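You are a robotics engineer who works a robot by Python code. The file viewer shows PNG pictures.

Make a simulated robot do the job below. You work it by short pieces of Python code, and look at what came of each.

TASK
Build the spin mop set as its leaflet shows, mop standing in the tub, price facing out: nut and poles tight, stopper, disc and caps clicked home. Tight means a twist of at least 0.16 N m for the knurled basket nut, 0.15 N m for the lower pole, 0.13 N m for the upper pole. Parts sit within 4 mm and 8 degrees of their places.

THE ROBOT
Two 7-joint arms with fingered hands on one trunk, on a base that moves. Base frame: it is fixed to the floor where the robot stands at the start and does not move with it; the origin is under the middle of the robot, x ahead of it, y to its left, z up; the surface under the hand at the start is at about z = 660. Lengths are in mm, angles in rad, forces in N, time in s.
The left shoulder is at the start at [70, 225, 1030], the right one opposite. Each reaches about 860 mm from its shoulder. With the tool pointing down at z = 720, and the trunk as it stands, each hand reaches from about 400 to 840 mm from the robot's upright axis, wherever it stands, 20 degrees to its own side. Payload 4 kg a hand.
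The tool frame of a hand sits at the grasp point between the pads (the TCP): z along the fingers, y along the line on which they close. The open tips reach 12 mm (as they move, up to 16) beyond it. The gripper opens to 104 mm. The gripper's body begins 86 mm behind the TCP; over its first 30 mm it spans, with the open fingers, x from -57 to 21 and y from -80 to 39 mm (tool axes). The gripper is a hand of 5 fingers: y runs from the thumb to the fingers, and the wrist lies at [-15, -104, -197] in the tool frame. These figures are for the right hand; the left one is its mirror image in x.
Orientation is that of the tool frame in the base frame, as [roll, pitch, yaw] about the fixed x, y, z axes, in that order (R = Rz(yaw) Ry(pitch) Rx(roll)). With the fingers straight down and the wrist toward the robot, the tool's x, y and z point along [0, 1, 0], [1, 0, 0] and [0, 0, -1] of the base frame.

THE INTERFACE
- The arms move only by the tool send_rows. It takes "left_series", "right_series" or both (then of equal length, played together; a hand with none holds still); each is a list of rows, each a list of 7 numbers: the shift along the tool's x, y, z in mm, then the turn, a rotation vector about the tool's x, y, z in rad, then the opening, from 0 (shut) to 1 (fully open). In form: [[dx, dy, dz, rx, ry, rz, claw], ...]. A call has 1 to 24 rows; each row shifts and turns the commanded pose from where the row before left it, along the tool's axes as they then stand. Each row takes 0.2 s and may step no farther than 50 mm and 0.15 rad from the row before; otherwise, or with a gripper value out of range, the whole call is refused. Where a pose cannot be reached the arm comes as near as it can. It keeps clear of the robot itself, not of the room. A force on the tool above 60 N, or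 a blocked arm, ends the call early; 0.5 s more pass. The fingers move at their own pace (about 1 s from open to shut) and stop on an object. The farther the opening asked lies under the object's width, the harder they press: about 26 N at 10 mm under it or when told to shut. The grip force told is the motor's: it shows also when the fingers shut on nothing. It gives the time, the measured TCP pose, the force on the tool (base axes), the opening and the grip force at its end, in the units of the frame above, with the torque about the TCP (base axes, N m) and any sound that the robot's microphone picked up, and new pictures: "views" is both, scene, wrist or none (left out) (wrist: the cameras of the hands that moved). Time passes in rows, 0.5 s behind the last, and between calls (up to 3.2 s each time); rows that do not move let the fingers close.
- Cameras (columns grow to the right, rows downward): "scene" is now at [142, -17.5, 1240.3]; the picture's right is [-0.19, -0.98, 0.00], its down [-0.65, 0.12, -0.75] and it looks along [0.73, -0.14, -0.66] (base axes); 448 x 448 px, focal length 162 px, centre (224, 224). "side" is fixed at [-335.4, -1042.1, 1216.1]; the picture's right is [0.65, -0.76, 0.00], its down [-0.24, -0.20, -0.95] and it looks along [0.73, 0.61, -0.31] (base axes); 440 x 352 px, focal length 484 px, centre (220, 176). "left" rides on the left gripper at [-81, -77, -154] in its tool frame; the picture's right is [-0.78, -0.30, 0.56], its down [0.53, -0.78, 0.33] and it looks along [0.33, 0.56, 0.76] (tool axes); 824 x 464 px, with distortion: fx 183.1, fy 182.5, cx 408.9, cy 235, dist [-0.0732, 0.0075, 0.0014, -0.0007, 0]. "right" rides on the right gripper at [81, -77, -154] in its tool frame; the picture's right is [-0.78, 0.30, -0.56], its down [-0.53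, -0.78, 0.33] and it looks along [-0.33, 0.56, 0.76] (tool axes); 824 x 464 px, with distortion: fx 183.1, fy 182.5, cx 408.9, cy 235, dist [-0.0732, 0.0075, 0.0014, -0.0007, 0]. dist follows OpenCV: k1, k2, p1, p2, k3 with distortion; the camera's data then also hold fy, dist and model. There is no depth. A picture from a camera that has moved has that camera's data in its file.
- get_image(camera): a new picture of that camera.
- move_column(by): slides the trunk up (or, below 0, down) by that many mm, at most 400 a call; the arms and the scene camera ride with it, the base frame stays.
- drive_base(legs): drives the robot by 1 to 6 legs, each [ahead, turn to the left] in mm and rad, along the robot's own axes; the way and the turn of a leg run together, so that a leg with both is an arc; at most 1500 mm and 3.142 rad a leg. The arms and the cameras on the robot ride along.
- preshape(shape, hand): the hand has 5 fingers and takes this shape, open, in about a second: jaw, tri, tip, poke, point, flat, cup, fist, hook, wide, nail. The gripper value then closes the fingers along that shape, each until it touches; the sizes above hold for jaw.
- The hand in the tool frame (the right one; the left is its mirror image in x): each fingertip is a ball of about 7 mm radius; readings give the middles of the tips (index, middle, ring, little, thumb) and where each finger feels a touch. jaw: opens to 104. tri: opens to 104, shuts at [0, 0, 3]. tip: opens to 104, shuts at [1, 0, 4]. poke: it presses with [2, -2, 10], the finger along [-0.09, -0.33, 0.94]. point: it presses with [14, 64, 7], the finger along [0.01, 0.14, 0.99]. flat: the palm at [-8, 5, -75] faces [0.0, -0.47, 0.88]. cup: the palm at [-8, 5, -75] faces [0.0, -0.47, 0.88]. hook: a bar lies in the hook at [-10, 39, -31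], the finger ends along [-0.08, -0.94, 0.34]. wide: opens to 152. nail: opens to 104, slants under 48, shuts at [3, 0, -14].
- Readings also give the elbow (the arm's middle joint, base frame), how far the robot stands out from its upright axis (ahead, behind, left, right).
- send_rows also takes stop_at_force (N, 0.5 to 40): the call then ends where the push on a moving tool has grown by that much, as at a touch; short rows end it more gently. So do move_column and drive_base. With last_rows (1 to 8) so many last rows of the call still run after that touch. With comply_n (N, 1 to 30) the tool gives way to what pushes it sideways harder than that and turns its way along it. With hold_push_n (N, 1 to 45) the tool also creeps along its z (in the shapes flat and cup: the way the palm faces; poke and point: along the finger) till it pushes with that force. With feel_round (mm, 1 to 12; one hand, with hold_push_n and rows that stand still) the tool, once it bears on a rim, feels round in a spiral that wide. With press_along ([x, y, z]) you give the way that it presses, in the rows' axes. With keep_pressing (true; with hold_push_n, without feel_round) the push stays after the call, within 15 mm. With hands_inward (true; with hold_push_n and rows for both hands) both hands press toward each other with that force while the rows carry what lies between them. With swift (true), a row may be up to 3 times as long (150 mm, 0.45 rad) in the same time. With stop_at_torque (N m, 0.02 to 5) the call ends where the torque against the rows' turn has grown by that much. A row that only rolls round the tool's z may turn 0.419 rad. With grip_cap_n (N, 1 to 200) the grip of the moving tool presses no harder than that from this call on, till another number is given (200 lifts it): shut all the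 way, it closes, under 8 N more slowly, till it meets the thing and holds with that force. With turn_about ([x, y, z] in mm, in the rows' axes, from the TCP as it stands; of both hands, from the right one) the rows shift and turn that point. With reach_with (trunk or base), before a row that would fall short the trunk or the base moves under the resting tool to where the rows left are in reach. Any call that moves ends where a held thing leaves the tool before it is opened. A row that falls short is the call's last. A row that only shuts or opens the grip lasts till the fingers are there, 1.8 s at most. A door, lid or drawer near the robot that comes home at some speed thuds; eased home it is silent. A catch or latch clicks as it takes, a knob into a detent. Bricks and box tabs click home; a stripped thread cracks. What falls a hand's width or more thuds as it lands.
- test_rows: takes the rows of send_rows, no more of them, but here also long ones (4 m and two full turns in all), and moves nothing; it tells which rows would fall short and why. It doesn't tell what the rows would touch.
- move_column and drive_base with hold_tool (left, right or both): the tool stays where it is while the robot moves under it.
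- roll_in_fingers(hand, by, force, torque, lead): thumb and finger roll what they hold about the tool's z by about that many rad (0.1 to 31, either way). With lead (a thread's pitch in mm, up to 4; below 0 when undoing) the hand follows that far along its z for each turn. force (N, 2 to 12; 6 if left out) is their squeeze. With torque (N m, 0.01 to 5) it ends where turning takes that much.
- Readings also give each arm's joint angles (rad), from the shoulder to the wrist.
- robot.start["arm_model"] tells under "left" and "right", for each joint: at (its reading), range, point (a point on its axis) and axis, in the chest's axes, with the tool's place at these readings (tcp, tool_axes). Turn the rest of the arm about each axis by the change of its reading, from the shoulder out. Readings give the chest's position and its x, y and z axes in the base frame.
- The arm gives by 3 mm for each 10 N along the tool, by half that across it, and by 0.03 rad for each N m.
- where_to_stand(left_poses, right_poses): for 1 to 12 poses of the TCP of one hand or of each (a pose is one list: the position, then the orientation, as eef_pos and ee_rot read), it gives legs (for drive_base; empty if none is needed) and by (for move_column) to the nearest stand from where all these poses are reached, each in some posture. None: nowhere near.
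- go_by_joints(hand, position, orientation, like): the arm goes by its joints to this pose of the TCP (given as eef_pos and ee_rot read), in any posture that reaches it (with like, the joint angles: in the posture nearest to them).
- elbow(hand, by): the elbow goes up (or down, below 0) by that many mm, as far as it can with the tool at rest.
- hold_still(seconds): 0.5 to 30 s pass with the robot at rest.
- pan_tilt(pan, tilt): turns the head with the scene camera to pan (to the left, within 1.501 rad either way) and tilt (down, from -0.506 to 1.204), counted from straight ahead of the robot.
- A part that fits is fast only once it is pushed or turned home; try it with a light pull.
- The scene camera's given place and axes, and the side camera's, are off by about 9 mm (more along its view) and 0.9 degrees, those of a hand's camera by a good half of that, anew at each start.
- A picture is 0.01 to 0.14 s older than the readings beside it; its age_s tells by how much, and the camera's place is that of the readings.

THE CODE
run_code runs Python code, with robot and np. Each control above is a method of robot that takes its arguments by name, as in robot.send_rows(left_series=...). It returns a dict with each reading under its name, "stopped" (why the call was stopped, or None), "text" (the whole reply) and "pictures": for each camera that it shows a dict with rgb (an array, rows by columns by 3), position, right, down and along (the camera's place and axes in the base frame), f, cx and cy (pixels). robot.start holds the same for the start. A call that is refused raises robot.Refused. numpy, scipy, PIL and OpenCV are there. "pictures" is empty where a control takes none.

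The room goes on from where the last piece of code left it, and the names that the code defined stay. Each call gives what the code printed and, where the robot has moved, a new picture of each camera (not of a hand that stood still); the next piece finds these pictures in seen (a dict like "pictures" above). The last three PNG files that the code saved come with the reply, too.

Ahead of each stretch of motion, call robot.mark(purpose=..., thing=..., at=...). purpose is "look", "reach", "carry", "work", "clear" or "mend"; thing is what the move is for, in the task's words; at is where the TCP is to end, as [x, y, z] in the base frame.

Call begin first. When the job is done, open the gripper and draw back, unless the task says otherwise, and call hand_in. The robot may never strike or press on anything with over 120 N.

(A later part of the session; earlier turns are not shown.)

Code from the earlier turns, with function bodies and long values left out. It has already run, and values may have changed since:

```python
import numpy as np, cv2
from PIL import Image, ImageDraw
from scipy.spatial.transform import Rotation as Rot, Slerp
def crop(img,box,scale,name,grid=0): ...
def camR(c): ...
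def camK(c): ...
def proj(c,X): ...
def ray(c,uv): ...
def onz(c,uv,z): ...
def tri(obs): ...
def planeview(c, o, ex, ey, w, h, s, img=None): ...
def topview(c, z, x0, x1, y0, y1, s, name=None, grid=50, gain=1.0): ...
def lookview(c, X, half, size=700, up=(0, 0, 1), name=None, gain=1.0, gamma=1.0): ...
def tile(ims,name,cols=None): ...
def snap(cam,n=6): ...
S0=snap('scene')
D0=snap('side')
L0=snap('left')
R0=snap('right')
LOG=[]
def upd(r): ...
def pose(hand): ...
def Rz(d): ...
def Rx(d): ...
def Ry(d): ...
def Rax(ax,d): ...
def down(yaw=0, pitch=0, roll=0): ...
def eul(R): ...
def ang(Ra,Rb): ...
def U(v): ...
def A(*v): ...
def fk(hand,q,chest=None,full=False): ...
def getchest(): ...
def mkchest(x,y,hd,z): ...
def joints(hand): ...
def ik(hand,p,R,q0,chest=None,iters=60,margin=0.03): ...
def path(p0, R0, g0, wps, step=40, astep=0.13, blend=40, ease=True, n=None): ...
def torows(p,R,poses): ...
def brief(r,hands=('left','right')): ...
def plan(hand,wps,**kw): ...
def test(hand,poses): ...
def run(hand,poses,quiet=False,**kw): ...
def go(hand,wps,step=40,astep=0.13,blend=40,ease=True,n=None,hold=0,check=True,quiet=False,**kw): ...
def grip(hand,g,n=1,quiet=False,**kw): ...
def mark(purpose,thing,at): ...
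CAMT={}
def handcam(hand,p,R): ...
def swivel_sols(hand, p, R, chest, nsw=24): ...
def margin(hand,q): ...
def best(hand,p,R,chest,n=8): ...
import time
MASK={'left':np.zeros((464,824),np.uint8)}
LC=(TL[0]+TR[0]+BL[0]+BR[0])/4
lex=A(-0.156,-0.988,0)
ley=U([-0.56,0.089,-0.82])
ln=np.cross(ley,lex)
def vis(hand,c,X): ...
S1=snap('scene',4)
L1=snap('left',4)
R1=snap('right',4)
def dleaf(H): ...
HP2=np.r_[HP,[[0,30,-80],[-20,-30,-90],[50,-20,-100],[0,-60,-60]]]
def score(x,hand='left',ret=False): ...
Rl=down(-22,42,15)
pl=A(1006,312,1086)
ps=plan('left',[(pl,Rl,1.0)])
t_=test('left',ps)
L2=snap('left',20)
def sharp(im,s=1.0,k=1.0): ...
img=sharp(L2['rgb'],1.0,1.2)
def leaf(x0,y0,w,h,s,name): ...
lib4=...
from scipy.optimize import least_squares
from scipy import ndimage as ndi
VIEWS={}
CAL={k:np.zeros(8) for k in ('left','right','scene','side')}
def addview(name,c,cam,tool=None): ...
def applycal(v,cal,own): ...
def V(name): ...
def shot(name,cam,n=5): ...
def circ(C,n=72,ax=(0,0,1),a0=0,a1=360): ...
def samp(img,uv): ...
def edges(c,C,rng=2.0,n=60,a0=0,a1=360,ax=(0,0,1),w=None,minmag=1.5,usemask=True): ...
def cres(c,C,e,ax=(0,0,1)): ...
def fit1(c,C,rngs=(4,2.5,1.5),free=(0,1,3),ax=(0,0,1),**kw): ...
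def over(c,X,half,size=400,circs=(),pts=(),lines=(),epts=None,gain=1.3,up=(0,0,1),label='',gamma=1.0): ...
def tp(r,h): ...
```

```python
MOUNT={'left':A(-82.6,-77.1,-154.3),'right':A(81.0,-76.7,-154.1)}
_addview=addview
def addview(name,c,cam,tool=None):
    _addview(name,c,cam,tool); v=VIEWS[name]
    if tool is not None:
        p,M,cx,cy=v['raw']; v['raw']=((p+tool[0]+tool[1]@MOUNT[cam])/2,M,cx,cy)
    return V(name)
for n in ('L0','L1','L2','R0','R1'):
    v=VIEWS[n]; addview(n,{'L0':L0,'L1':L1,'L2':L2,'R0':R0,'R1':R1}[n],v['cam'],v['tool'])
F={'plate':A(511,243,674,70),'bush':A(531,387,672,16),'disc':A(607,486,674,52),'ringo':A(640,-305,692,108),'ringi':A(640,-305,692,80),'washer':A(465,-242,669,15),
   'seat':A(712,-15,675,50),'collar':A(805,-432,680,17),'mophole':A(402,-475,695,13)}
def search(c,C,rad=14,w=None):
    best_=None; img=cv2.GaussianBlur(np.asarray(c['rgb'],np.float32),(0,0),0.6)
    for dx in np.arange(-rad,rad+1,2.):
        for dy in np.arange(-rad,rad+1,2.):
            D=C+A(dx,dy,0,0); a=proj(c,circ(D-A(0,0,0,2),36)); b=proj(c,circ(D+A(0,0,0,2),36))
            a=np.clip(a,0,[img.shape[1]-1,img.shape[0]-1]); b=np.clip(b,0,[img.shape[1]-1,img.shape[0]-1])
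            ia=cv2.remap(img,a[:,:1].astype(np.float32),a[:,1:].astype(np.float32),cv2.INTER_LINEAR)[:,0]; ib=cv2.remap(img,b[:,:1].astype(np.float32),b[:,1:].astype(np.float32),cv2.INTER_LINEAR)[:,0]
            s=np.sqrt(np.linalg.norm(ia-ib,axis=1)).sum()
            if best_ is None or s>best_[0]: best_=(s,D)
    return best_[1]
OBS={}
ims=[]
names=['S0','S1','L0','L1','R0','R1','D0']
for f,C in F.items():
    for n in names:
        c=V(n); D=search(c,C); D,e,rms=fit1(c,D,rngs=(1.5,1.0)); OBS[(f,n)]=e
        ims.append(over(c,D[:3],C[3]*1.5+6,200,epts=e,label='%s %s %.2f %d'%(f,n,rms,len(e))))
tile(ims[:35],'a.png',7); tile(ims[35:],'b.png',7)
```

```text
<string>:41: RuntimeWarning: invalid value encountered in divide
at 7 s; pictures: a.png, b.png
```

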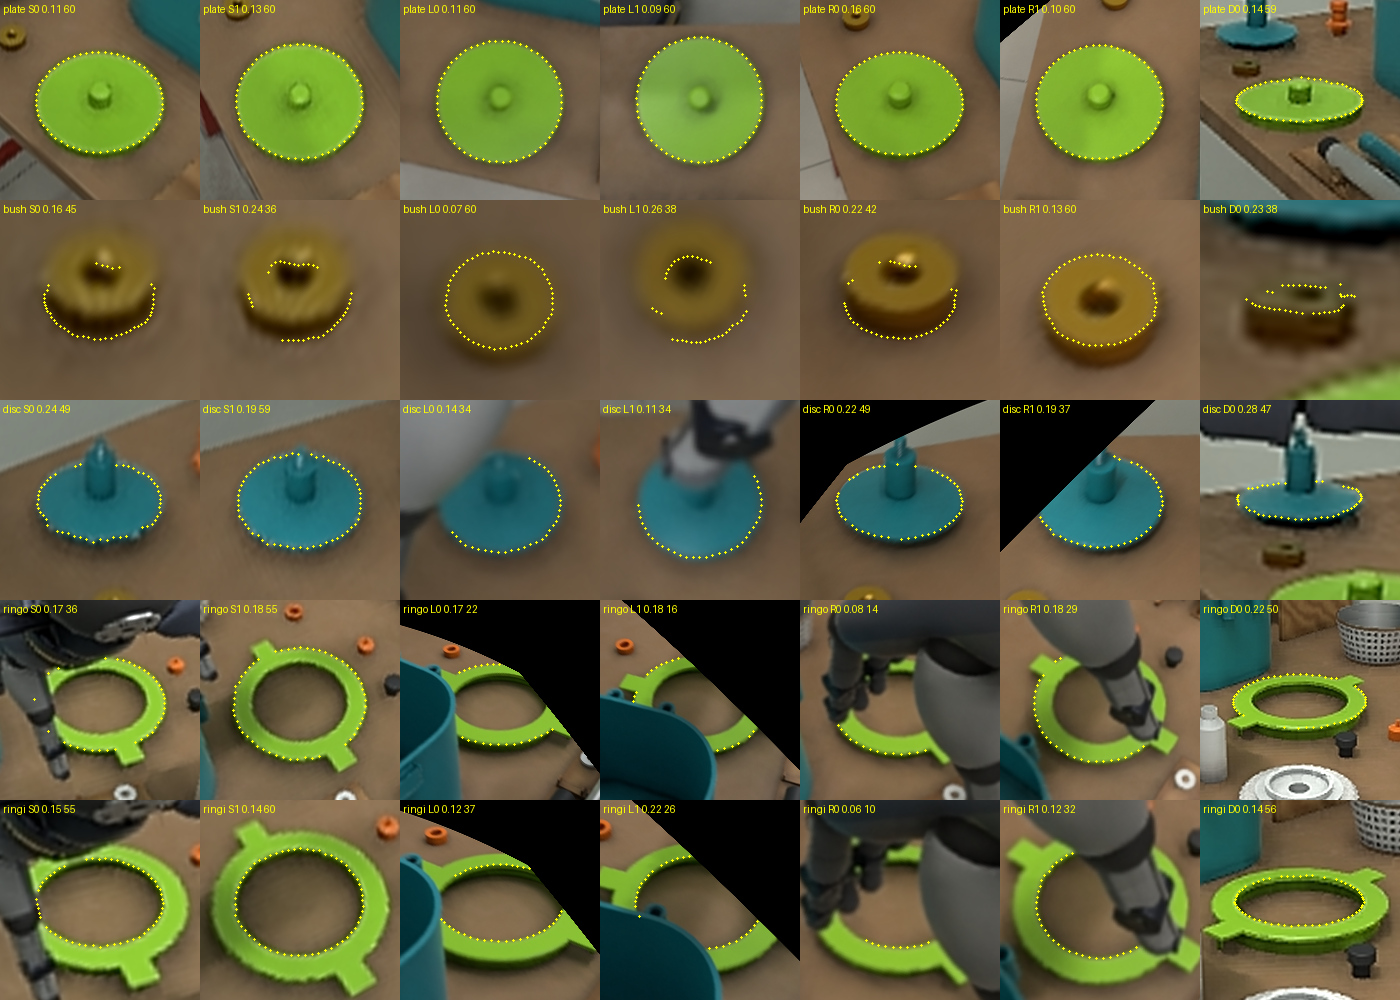

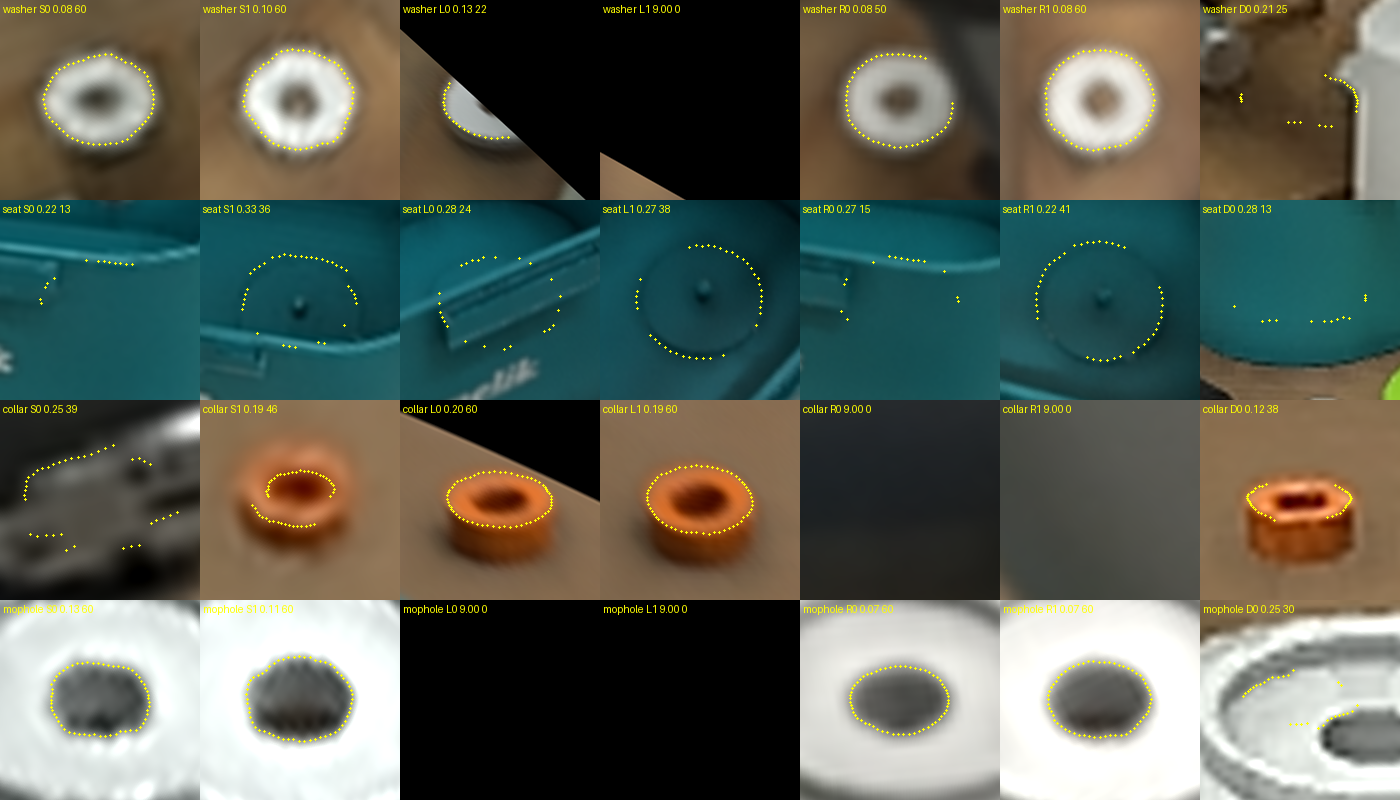

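```python
good={'plate':names,'bush':['L0','R1'],'disc':['S1','L0','L1','R0','R1'],'ringo':['S0','S1','L0','L1','R0','R1','D0'],'ringi':['S0','S1','L0','L1','R0','R1','D0'],'washer':['S0','S1','R0','R1'],'collar':['L0','L1','D0'],'mophole':['S0','S1','R0','R1']}
OBS={k:v for k,v in OBS.items() if k[0] in good and k[1] in good[k[0]]}; F.pop('seat')
PT={}; POBS={}
def rect(n,s=2): 
    c=V(n); return planeview(c,LC-lex*240-ley*180,lex,ley,480,360,s)
T=cv2.GaussianBlur(rect('L2'),(0,0),2.5)
spots={'l1':(-165,-65),'l2':(-85,-65),'l3':(-5,-65),'l4':(70,-65),'l5':(150,-65),'l7':(-75,28),'l8':(-10,20),'l9':(70,22),'l10':(145,22),'l11':(-145,95),'lf':(10,105),'lt':(-70,-132)}
for k,(a,b) in spots.items():
    X=LC+lex*a+ley*b; PT[k]=X.copy(); POBS[(k,'L2')]=proj(V('L2'),X)[0]
    i,j=int((a+240)*2),int((b+180)*2); hw=60 if k!='lt' else 40; t=T[j-hw:j+hw,i-60:i+60]
    for n in ('S0','S1','L0','L1','R0','R1','D0'):
        I=rect(n); sub=I[j-hw-36:j+hw+36,i-96:i+96]
        if (I[j-hw:j+hw,i-60:i+60].sum(2)==0).mean()>0.01: continue
        m=cv2.matchTemplate(sub,t,cv2.TM_CCOEFF_NORMED); m=cv2.resize(m,None,fx=4,fy=4,interpolation=cv2.INTER_CUBIC)
        _,mx,_,loc=cv2.minMaxLoc(m); d=((np.array(loc)+0.5)/4-0.5-36)/2
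        if mx>0.85: POBS[(k,n)]=proj(V(n),X+lex*d[0]+ley*d[1])[0]
print({n:sum(1 for k in POBS if k[1]==n) for n in VIEWS})
AXS={}
def BA(extra=None,verbose=True,cams=('left','right','scene','side')):
    vs=sorted({k[1] for k in OBS}|{k[1] for k in POBS}); fs=sorted({k[0] for k in OBS}); pts=sorted({k[0] for k in POBS})
    x0=np.concatenate([CAL[c] for c in cams]+[VIEWS[v]['own'] for v in vs]+[F[f] for f in fs]+[PT[p] for p in pts])
    o1=8*len(cams); o2=o1+6*len(vs); o3=o2+4*len(fs)
    sig={'left':A(3,3,3,6,6,6,.3,.3),'right':A(3,3,3,6,6,6,.3,.3),'scene':A(5,5,9,10,10,10,.3,.3),'side':A(5,5,9,10,10,10,.3,.3)}
    from scipy.sparse import lil_matrix
    blocks=[]
    def res(x,rec=False):
        cal=dict(CAL); cal.update({c:x[8*i:8*i+8] for i,c in enumerate(cams)}); own={v:x[o1+6*i:o1+6*i+6] for i,v in enumerate(vs)}
        cc={v:applycal(VIEWS[v],cal[VIEWS[v]['cam']],own[v]) for v in vs}; out=[]
        def cols(v):
            cm=VIEWS[v]['cam']; return (list(range(8*cams.index(cm),8*cams.index(cm)+8)) if cm in cams else [])+list(range(o1+6*vs.index(v),o1+6*vs.index(v)+6))
        for i,c in enumerate(cams):
            out.append(cal[c]/sig[c])
            if rec: blocks.append(list(range(8*i,8*i+8)))
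        for i,v in enumerate(vs):
            out.append(own[v]/A(.7,.7,.7,1.2,1.2,1.2))
            if rec: blocks.append(list(range(o1+6*i,o1+6*i+6)))
        for (f,v),e in OBS.items():
            j=o2+4*fs.index(f); e=e[::max(1,len(e)//20)]; r=cres(cc[v],x[j:j+4],e,AXS.get(f,(0,0,1)))/0.35; out.append(r/np.sqrt(1+(r/2)**2)**0.8)
            if rec: blocks.append(cols(v)+list(range(j,j+4)))
        for (p,v),uv in POBS.items():
            j=o3+3*pts.index(p); r=(proj(cc[v],x[j:j+3])[0]-uv)/0.3; out.append(r/np.sqrt(1+(r/2)**2)**0.8)
            if rec: blocks.append(cols(v)+list(range(j,j+3)))
        if extra:
            out.append(np.atleast_1d(extra(cal,cc,{f:x[o2+4*i:o2+4*i+4] for i,f in enumerate(fs)})))
            if rec: blocks.append(None)
        return out if rec else np.concatenate(out)
    out=res(x0,True); Sp=lil_matrix((sum(map(len,out)),len(x0))); k=0
    for r,b in zip(out,blocks):
        if b is None: b=list(range(o1))+[o2+4*fs.index(f)+q for f in EXF for q in range(4)]
        for bb in b: Sp[k:k+len(r),bb]=1
        k+=len(r)
    from scipy.optimize._numdiff import approx_derivative, group_columns
    Sp=Sp.tocsr(); grp=group_columns(Sp); x=x0.copy()
    for it in range(12):
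        r=res(x); J=approx_derivative(res,x,method='2-point',abs_step=1e-3,f0=r,sparsity=(Sp,grp)).toarray()
        Hs=J.T@J+1e-4*np.eye(len(x)); dx=-np.linalg.solve(Hs,J.T@r); s=1
        while (res(x+s*dx)**2).sum()>(r**2).sum() and s>0.01: s/=2
        x=x+s*dx
        if np.abs(s*dx).max()<0.02: break
    sd=np.sqrt(np.diag(np.linalg.inv(Hs)))
    for i,c in enumerate(cams):
        CAL[c]=x[8*i:8*i+8].copy()
        if verbose: print(c,CAL[c],'sd',sd[8*i:8*i+6])
    for i,v in enumerate(vs): VIEWS[v]['own']=x[o1+6*i:o1+6*i+6].copy()
    for i,f in enumerate(fs):
        F[f]=x[o2+4*i:o2+4*i+4].copy()
        if verbose: print(f,F[f],'sd',sd[o2+4*i:o2+4*i+3],{v:round(float(np.sqrt(np.mean(cres(V(v),F[f],e,AXS.get(f,(0,0,1)))**2))),2) for (ff,v),e in OBS.items() if ff==f})
    for i,p in enumerate(pts): PT[p]=x[o3+3*i:o3+3*i+3].copy()
    if verbose: print('chi2',(res(x)**2).sum(),len(r),'pt rms',np.sqrt(np.mean([np.sum((proj(V(v),PT[p])[0]-uv)**2) for (p,v),uv in POBS.items()])))
EXF=[]
t=time.time(); BA(); print(time.time()-t)
ims=[]
for n,hd,rr in (('L1','left',LOG[1]),('R1','right',LOG[1]),('L2','left',LOG[2])):
    p,R=VIEWS[n]['tool']; tips=np.array(rr[hd+'_fingertips'])@R.T+p; c=V(n)
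    for k in (0,4):
        ims.append(over(c,tips[k],35,450,circs=[list(t_)+[7,U(t_-c['position'])] for t_ in tips],gain=2.0,gamma=0.8))
tile(ims,'a.png',3)
```

```text
{'S0': 12, 'D0': 5, 'L0': 9, 'R0': 4, 'S1': 12, 'L1': 12, 'R1': 9, 'L2': 12}
left [-3.08 -0.13 -1.96 -6.96 -4.56 -2.85 -0.05  0.14] sd [1.8  1.76 1.27 1.76 1.51 1.46]
right [ 3.01  1.37  0.69 -6.55  5.2  -3.77 -0.01  0.12] sd [1.65 1.64 1.58 1.68 1.67 1.65]
scene [-2.85 -3.01  4.5  -0.08 -1.13 -1.43  0.05  0.08] sd [2.16 1.76 1.62 1.79 1.94 1.59]
side [-1.96  5.24 -1.77  1.12 -3.65  2.48  0.02 -0.02] sd [3.07 2.77 3.83 2.04 2.34 1.79]
bush [531.36 388.52 670.08  16.83] sd [1.73 2.3  2.38] {'L0': 0.25, 'R1': 0.18}
collar [ 818.97 -440.68  670.48   16.6 ] sd [1.6  2.27 2.22] {'L0': 0.22, 'L1': 0.19, 'D0': 0.14}
disc [606.12 485.87 673.71  52.01] sd [1.78 2.39 2.23] {'S1': 0.2, 'L0': 0.15, 'L1': 0.11, 'R0': 0.23, 'R1': 0.22}
mophole [ 407.12 -483.2   681.17   13.39] sd [1.65 2.38 2.36] {'S0': 0.14, 'S1': 0.13, 'R0': 0.09, 'R1': 0.09}
plate [511.77 243.09 670.33  70.28] sd [1.63 2.07 2.16] {'S0': 0.11, 'S1': 0.15, 'L0': 0.12, 'L1': 0.1, 'R0': 0.11, 'R1': 0.08, 'D0': 0.15}
ringi [ 645.88 -306.8   684.59   81.16] sd [1.45 2.06 2.12] {'S0': 0.21, 'S1': 0.15, 'L0': 0.13, 'L1': 0.21, 'R0': 0.12, 'R1': 0.18, 'D0': 0.18}
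ringo [ 645.7  -307.28  682.74  112.22] sd [1.46 2.06 2.13] {'S0': 0.19, 'S1': 0.2, 'L0': 0.32, 'L1': 0.2, 'R0': 0.14, 'R1': 0.25, 'D0': 0.27}
washer [ 466.67 -245.24  673.62   15.31] sd [1.54 2.03 2.27] {'S0': 0.11, 'S1': 0.12, 'R0': 0.09, 'R1': 0.09}
chi2 220.6416631883909 1174 pt rms 0.11481226606578268
26.9237961769104
at 7 s; pictures: a.png
```

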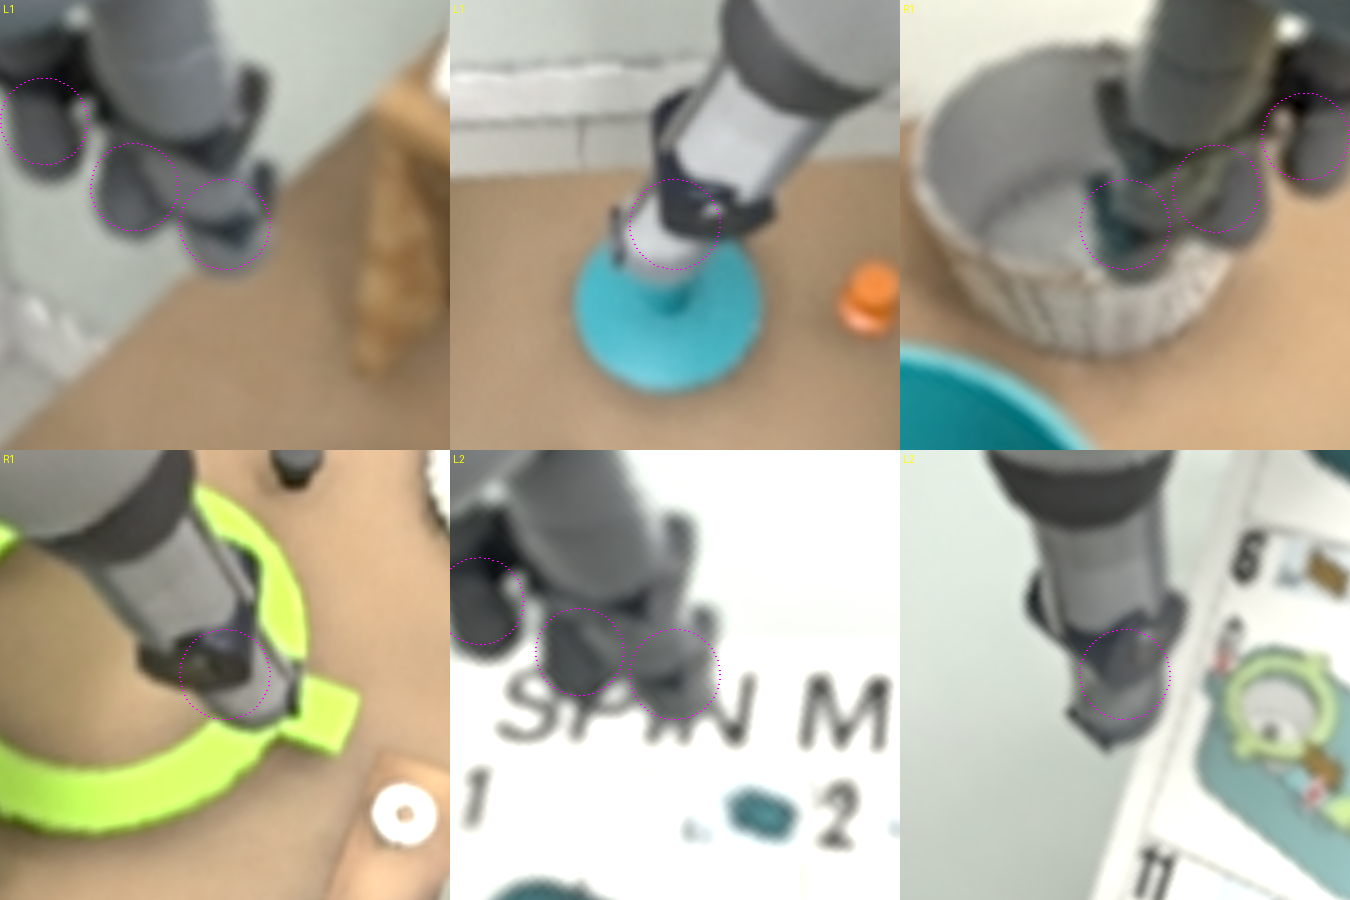

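```python
def multi(X,half,views,name,size=400,cols=None,gain=1.6,gamma=0.9,**kw):
    ims=[over(V(n),X,half,size,gain=gain,gamma=gamma,label=n,**kw) for n in views]
    if name: tile(ims,name,cols)
    return ims
def pick(ims,picks,size=None):
    # picks: {index:(u,v)} in tile-local pixels
    return tri([(ims[i].v,uv) for i,uv in picks.items()])
I1=multi(A(742,199,740),55,['L1','R1','S1','R0'],None)
I2=multi(A(670,102,680),35,['L1','R1'],None,gain=2.2)+multi(A(711,-15,675),35,['L1','R1'],None,gain=2.2)
I3=multi(A(712,452,685),40,['L0','R0','S1','D0'],None)
tile(I1+I2+I3,'a.png',4)
I4=multi(A(511,243,680),40,['L0','R0','R1','D0'],None,gain=1.1,circs=[F['plate']])
I5=multi(A(531,388,667),30,['L0','R0','R1','D0'],None,circs=[F['bush']])
I6=multi(A(606,486,700),65,['S0','R0','S1','D0'],None,circs=[F['disc']])
tile(I4+I5+I6,'b.png',4)
```

```text
at 7 s; pictures: a.png, b.png
```

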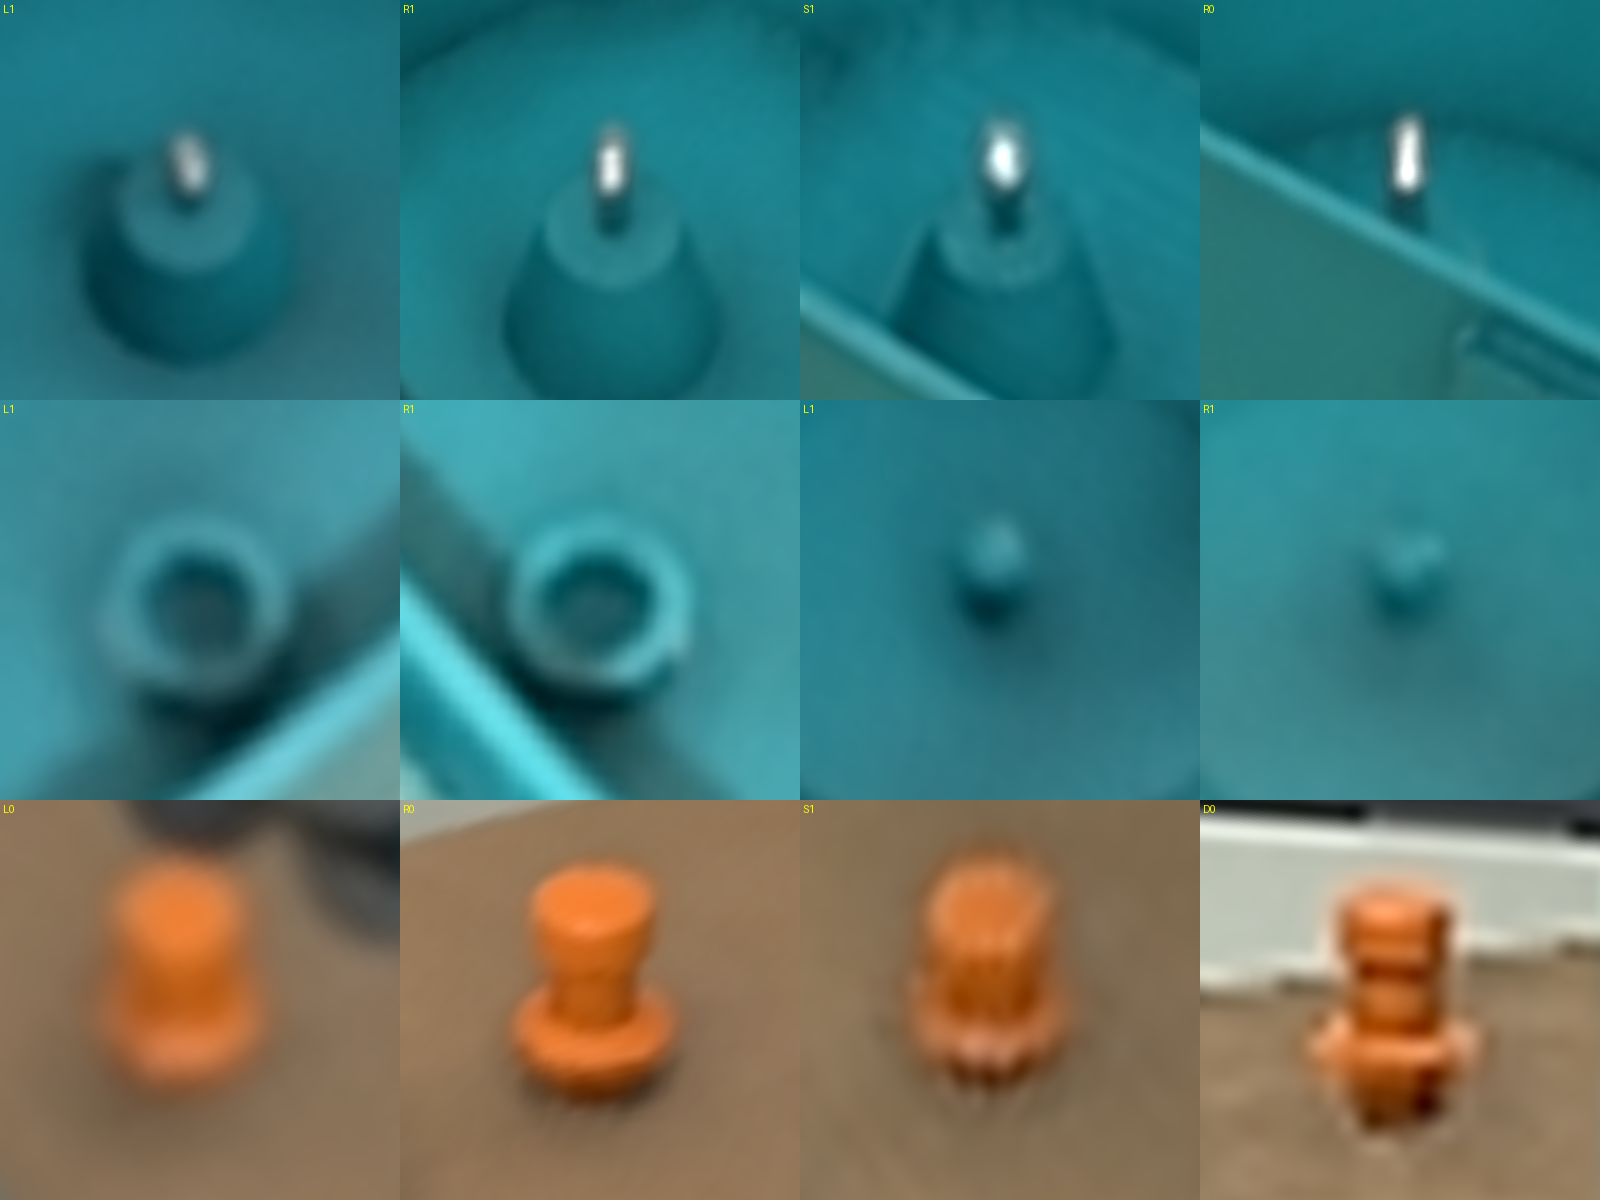

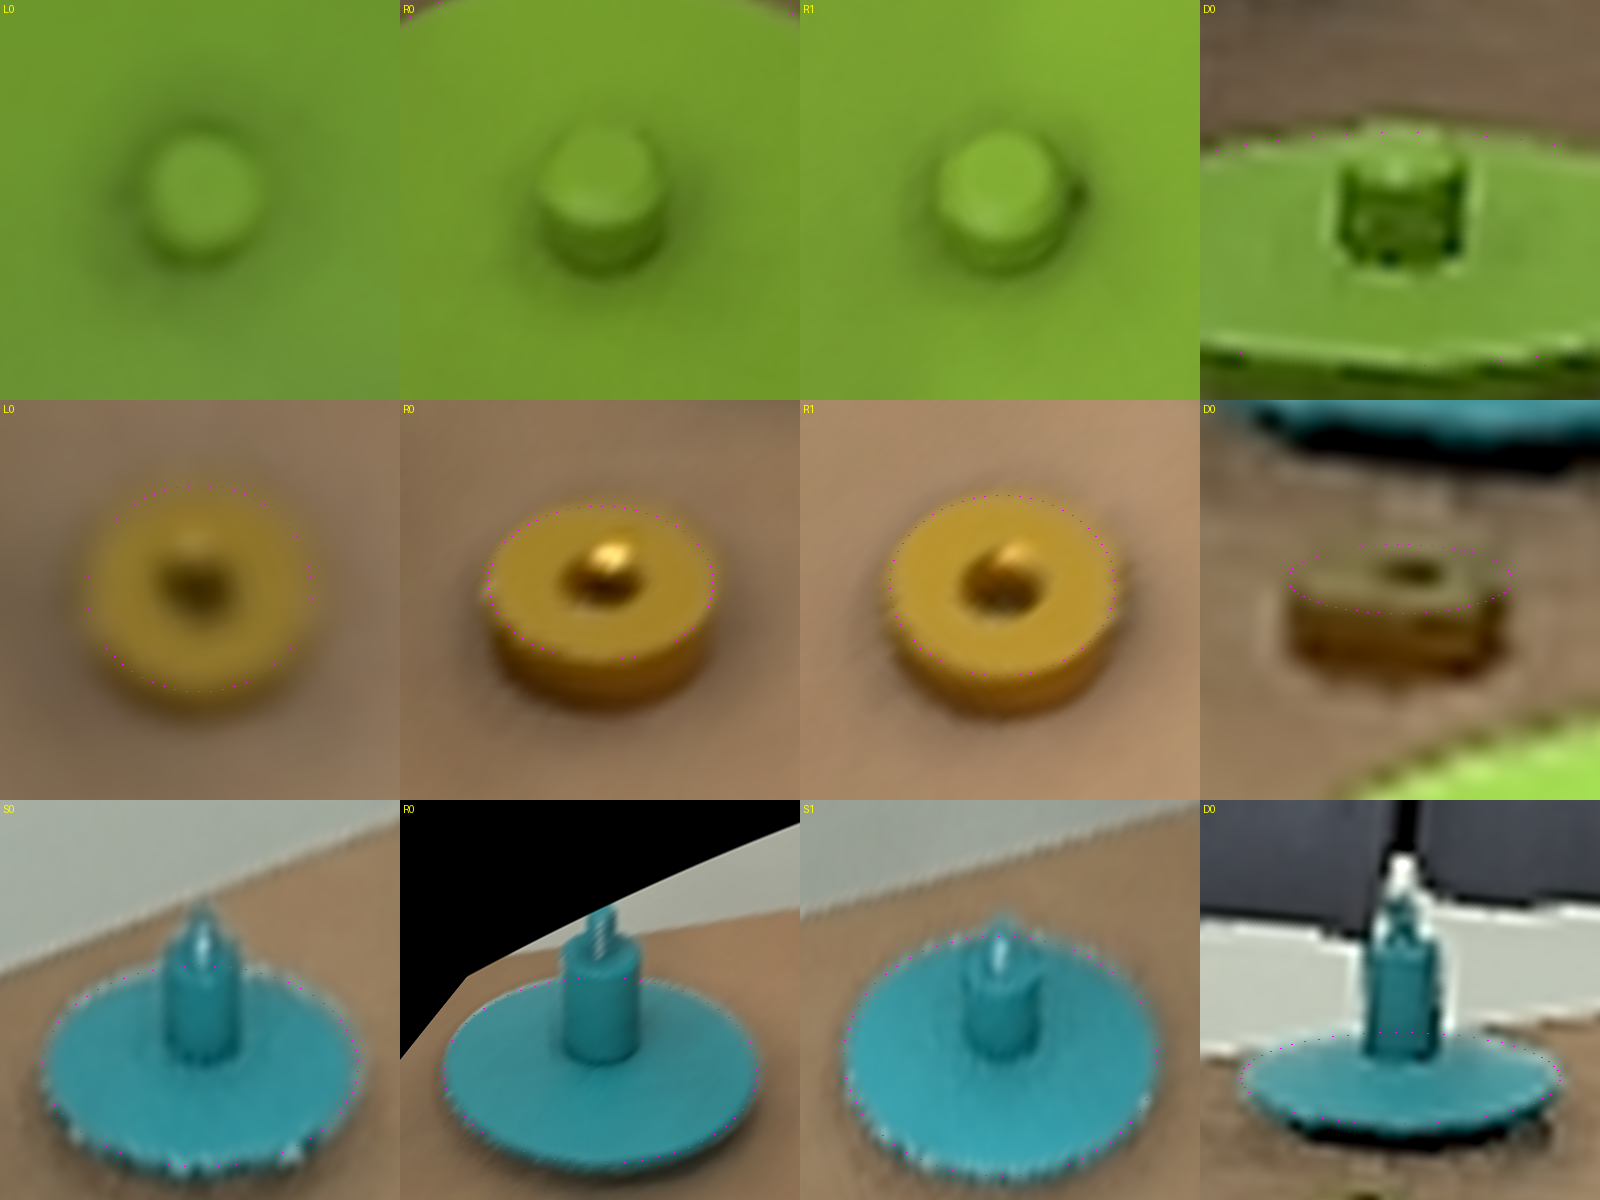

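```python
print('cone top',pick(I1,{0:(188,209),1:(212,231),2:(203,233)}))
print('spindle top',pick(I1,{0:(188,143),1:(213,132),2:(204,130),3:(209,122)}))
print('drain',pick(I2,{0:(198,204),1:(198,200)}))
print('pin top',pick(I2,{2:(196,148),3:(206,153)}))
print('stopper top',pick(I3,{0:(180,110),1:(195,98),2:(192,110),3:(195,103)}))
print('stopper flange',pick(I3,{0:(183,218),1:(195,222),2:(190,215),3:(192,240)}))
print('knob top',pick(I4,{0:(199,190),1:(202,172),2:(202,184),3:(203,155)}))
print('disc stem top',pick(I6,{0:(203,148),1:(201,150),2:(203,170),3:(201,136)}),'stud',pick(I6,{0:(203,100),2:(201,118),3:(202,55)}))
topview(V('L1'),858,560,900,-200,400,2.4,'a.png',50,gain=1.8)
topview(V('R1'),858,560,900,-200,400,2.4,'b.png',50,gain=1.8)
topview(V('S1'),858,560,900,-200,400,2.4,'c.png',50,gain=1.8)
```

```text
cone top (array([748.92, 201.1 , 714.72]), [0.49918783257315585, 1.120143703905932, 1.2441284174422909])
spindle top (array([750.07, 201.09, 760.94]), [3.4641724688559443, 2.7326315338883322, 2.3757652315848006, 1.8165594341738323])
drain (array([670.02, 102.47, 678.7 ]), [0.6498770158817652, 0.6496093005191237])
pin top (array([712.64, -15.86, 692.39]), [2.8639142660044876, 2.8775289696566277])
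stopper top (array([716.29, 459.43, 702.92]), [0.9076071861111216, 3.111073026105125, 2.685065632696429, 1.430212765595843])
stopper flange (array([713.63, 456.74, 675.35]), [3.2265425593138533, 4.817239726616325, 0.5953786636805932, 1.0951202717277284])
knob top (array([511.24, 242.55, 689.09]), [4.216720182825767, 0.6975722206650559, 3.347995446191422, 2.2355716412018514])
disc stem top (array([603.39, 480.36, 723.41]), [5.914321682300754, 1.1129718667106987, 4.6365792746160395, 1.2916768075789913]) stud (array([599.87, 475.96, 750.61]), [6.4552788820928075, 2.9437245987382012, 3.558779653495277])
at 7 s; pictures: a.png, b.png, c.png
```

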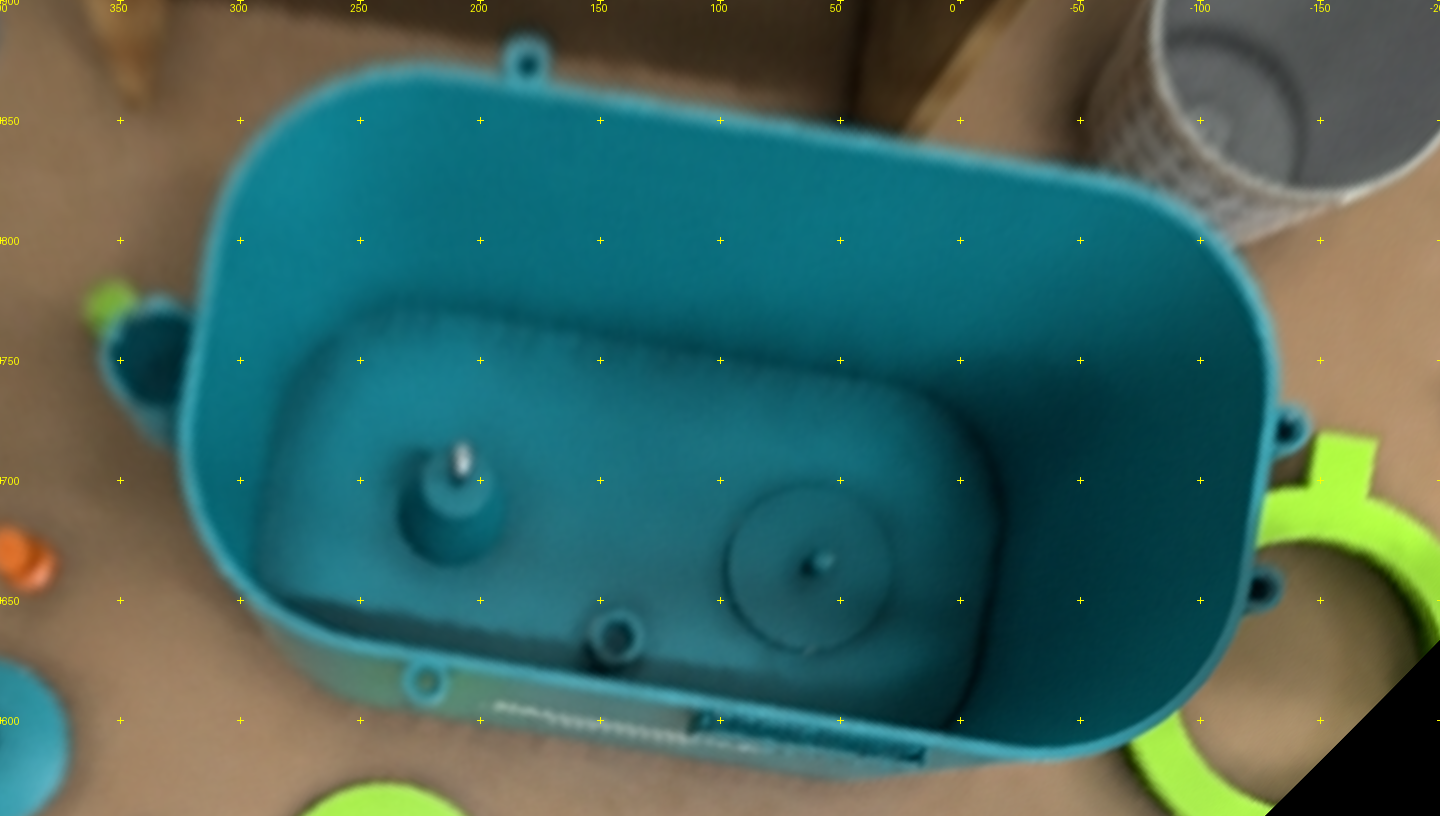

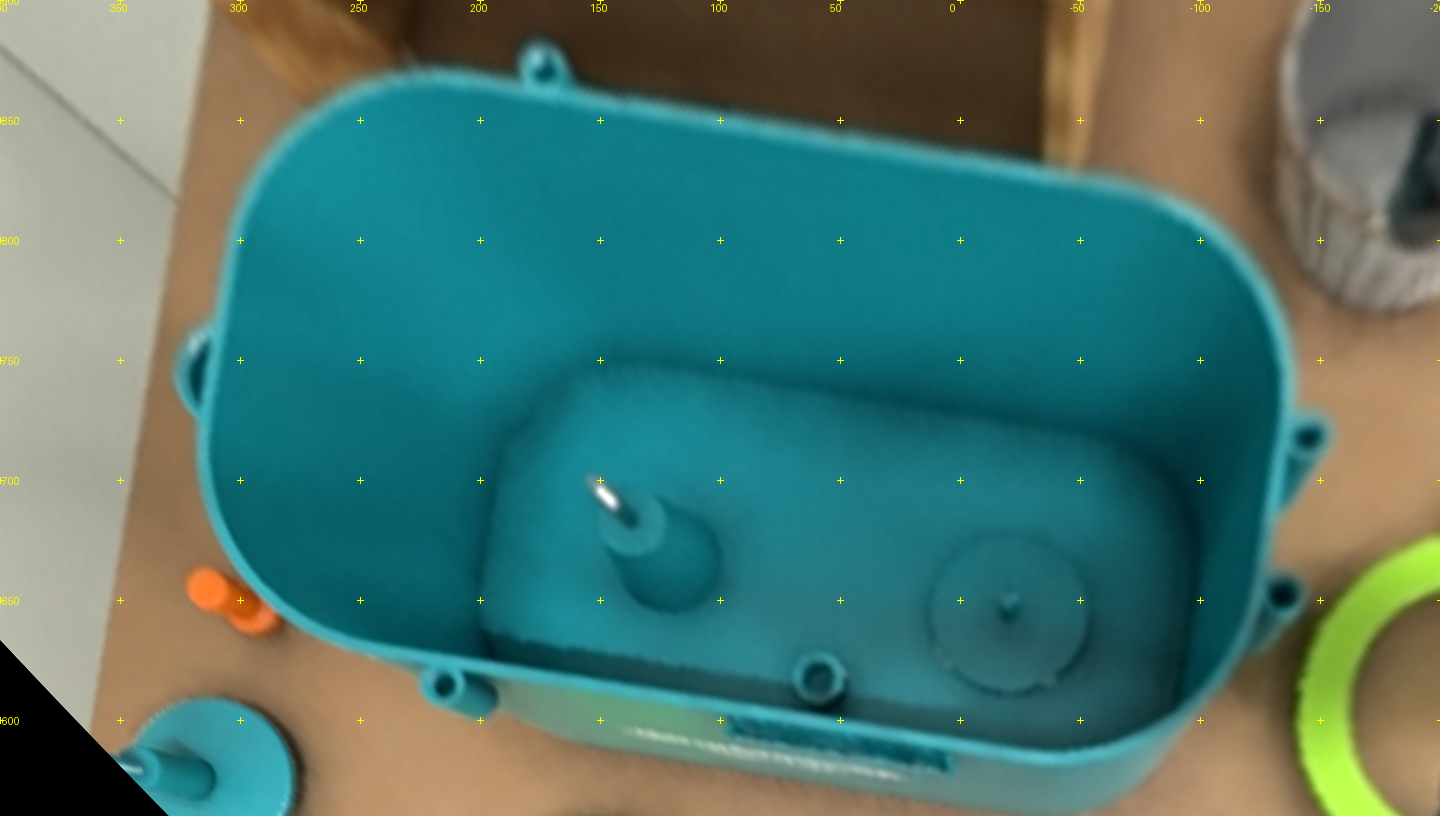

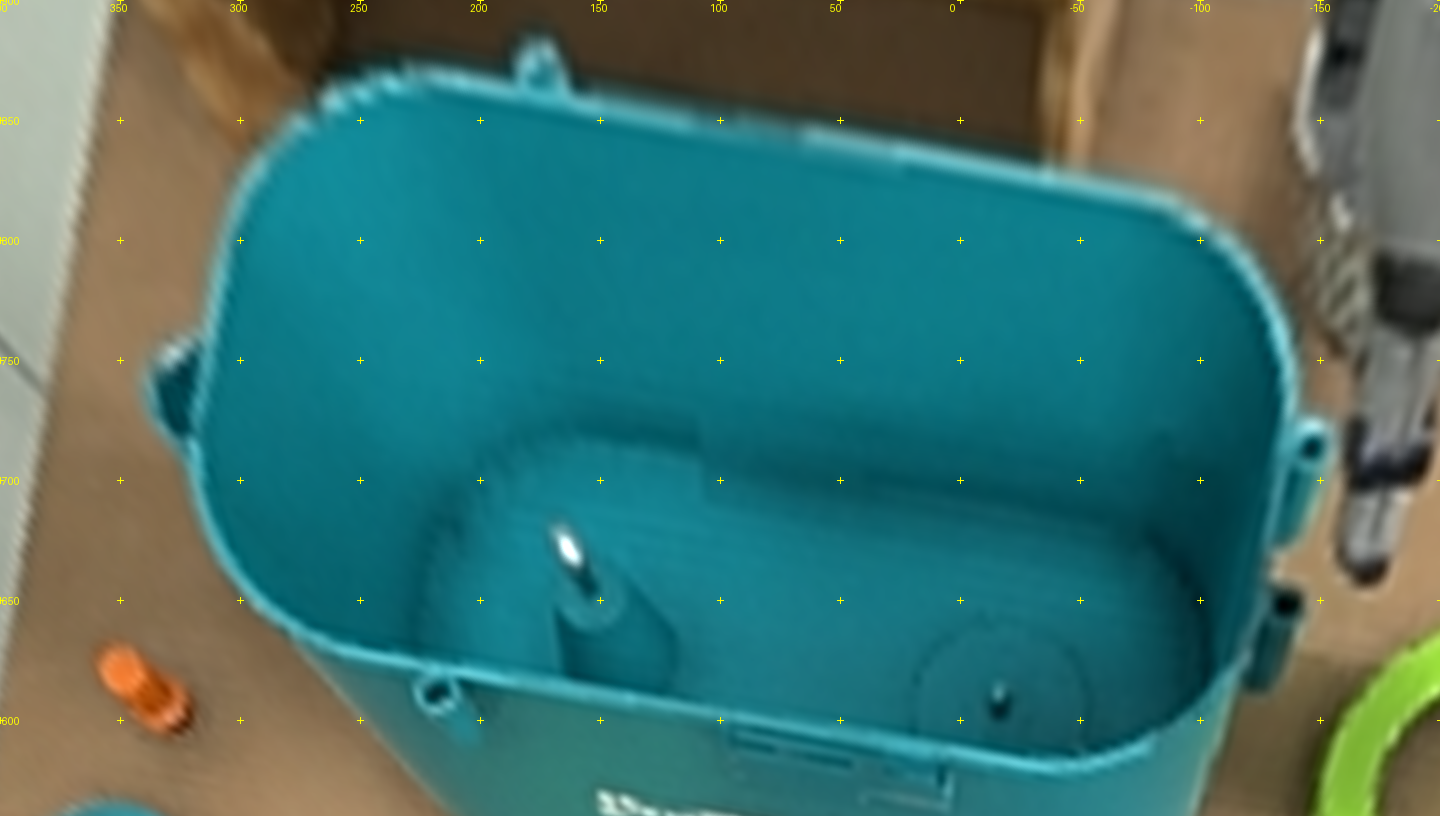

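```python
lib5=r'''
TUB={'c':A(731,92.6,0),'yaw':-9.3,'rim':849.}
def tubuv(X):
    d=(np.atleast_2d(X)-TUB['c'])@Rz(TUB['yaw']); return d   # (v,u,z)
def tubpt(v,u,z): return TUB['c']+Rz(TUB['yaw'])@A(v,u,z)
def dtub(X):
    d=tubuv(X); q=np.abs(d[:,:2])-A(121-83,228-83); s=np.linalg.norm(np.maximum(q,0),axis=1)+np.minimum(q.max(1),0)-83
    return np.hypot(np.maximum(np.abs(s)-3,0),np.maximum(d[:,2]-TUB['rim'],0))
def handspheres(hand,gap=104):
    g=gap/2+7; S=[]
    def seg(a,b,r0,r1,n=4):
        for t in np.linspace(0,1,n): S.append(np.r_[np.array(a)*(1-t)+np.array(b)*t,r0*(1-t)+r1*t])
    for x in (7,-11,-28,-45):
        zz=3 if x>-40 else -15; ky=38+0.25*g
        seg((x,g,zz),(x,ky,-40),8,10); seg((x,ky,-40),(x,22,-85),10,13)
    seg((0,-g,3),(3,-25-0.5*g,-55),8,14); seg((3,-25-0.5*g,-55),(0,-38,-95),16,22)
    for x in (0,-18,-36): seg((x,15,-95),(x,-40,-122),20,22)
    seg((-15,-50,-125),(-15,-104,-197),36,36)
    S.append(A(-15,-104,-197,38)); S.append(A(85,-84,-163,24)); seg((75,-88,-175),(10,-85,-170),10,10)
    S=np.array(S)
    if hand=='left': S[:,0]*=-1
    return S
OBST={}
def dcyl(X,c,r,z0,z1):
    a=np.linalg.norm(X[:,:2]-np.array(c[:2]),axis=1)-r; b=np.maximum(X[:,2]-z1,z0-X[:,2]); return np.hypot(np.maximum(a,0),np.maximum(b,0))+np.minimum(np.maximum(a,b),0)
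def dbox(X,c,h,R):
    q=np.abs((X-np.array(c))@R)-np.array(h); return np.linalg.norm(np.maximum(q,0),axis=1)+np.minimum(q.max(1),0)
OBST['tub']=dtub
OBST['table']=lambda X: dbox(X,A(745,-130,645),A(372,680,15),Rz(-9.3))
OBST['stand']=lambda X: dbox(X,A(1045,150,770),A(100,220,110),Rz(-9.3))
OBST['leaflet']=lambda X: dbox(X,LC,A(212,152,3),np.array([lex,ley,ln]).T)
def armspheres(hand,q,chest=None):
    p,R,pts,axs=fk(hand,q,chest,True); S=[]
    for t in np.linspace(0,1,8): S.append(np.r_[pts[3]*(1-t)+pts[5]*t,45-8*t]); S.append(np.r_[pts[1]*(1-t)+pts[3]*t,50])
    return np.array(S)
def clear(hand,poses,skip=(),held=None,chest=None,q0=None,show=True,gap=None):
    q=joints(hand) if q0 is None else q0; worst={}; errs=[]; ms=[]
    for i,(p,R,g) in enumerate(poses):
        q,e=ik(hand,p,R,q,chest); errs.append(e); ms.append(margin(hand,q))
        H=handspheres(hand,104*g if gap is None else gap); H[:,:3]=H[:,:3]@R.T+p; parts={'hand':H,'arm':armspheres(hand,q,chest)}
        if held is not None: hh=np.array(held,float).copy(); hh[:,:3]=hh[:,:3]@R.T+p; parts['held']=hh
        for pn,S in parts.items():
            for on,f in OBST.items():
                if on in skip or (pn,on) in skip: continue
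                d=f(S[:,:3])-S[:,3]; k=d.argmin()
                if (pn,on) not in worst or d[k]<worst[(pn,on)][0]: worst[(pn,on)]=(d[k],i,k)
    if show:
        print('n',len(poses),'ikerr %.1f'%max(errs),'margin %.2f'%min(ms),'qend',q,'|',', '.join('%s-%s %.0f@%d#%d'%(k[0],k[1],v[0],v[1],v[2]) for k,v in sorted(worst.items(),key=lambda kv:kv[1][0]) if v[0]<60))
    return q
'''
open('lib5.py','w').write(lib5); exec(lib5)
OBST['disc']=lambda X: np.minimum(dcyl(X,(606,486),53,660,682),dcyl(X,(603,481),15,660,752))
OBST['stopper']=lambda X: dcyl(X,(714,457),17,660,704)
OBST['poles']=lambda X: dbox(X,A(450,-75,680),A(55,180,22),Rz(-9.3))
OBST['spindle']=lambda X: np.minimum(dcyl(X,(749.5,201),26,660,715),dcyl(X,(749.5,201),5,660,762))
c=V('S1'); p,R=VIEWS['R1']['tool']; H=handspheres('right'); H[:,:3]=H[:,:3]@R.T+p
i1=over(c,p+R@A(0,-50,-110),170,700,circs=[list(s)+[U(s[:3]-c['position'])] for s in H],gain=1.8)
c=V('D0'); p,R=VIEWS['L0']['tool']; H=handspheres('left'); H[:,:3]=H[:,:3]@R.T+p
i2=over(c,p+R@A(0,-50,-110),170,700,circs=[list(s)+[U(s[:3]-c['position'])] for s in H],gain=1.8)
tile([i1,i2],'a.png')
ps=plan('left',[(A(580,262,985),down(-60),0.7),(A(511.5,243,755),down(-80),0.5)],blend=120)
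q=clear('left',ps); print(test('left',ps))
ps2=path(A(511.5,243,755),down(-80),0.5,[(A(511.5,243,684),None,.5),(A(511.5,243,900),None,.25),(A(713,-16,900),down(-110),.25),(A(713,-16,695),None,.25)])
q=clear('left',ps2,q0=q)
```

```text
n 18 ikerr 0.1 margin 0.33 qend [ 0.15  1.2  -0.66  2.05  1.53 -0.89 -0.94] | hand-tub 29@14#24
every row is in reach
left fingertips at the last pose, as now bent (base frame): [[518.0, 187.0, 749.0], [534.0, 189.0, 748.0], [551.0, 191.0, 752.0], [566.0, 196.0, 771.0], [503.0, 303.0, 750.0]]
n 20 ikerr 0.1 margin 0.28 qend [ 0.91  0.05 -0.98  0.72  1.41 -1.3  -1.52] | hand-table 24@19#0, hand-tub 27@19#57, arm-tub 40@19#8
at 7 s; pictures: scene, side, a.png
```

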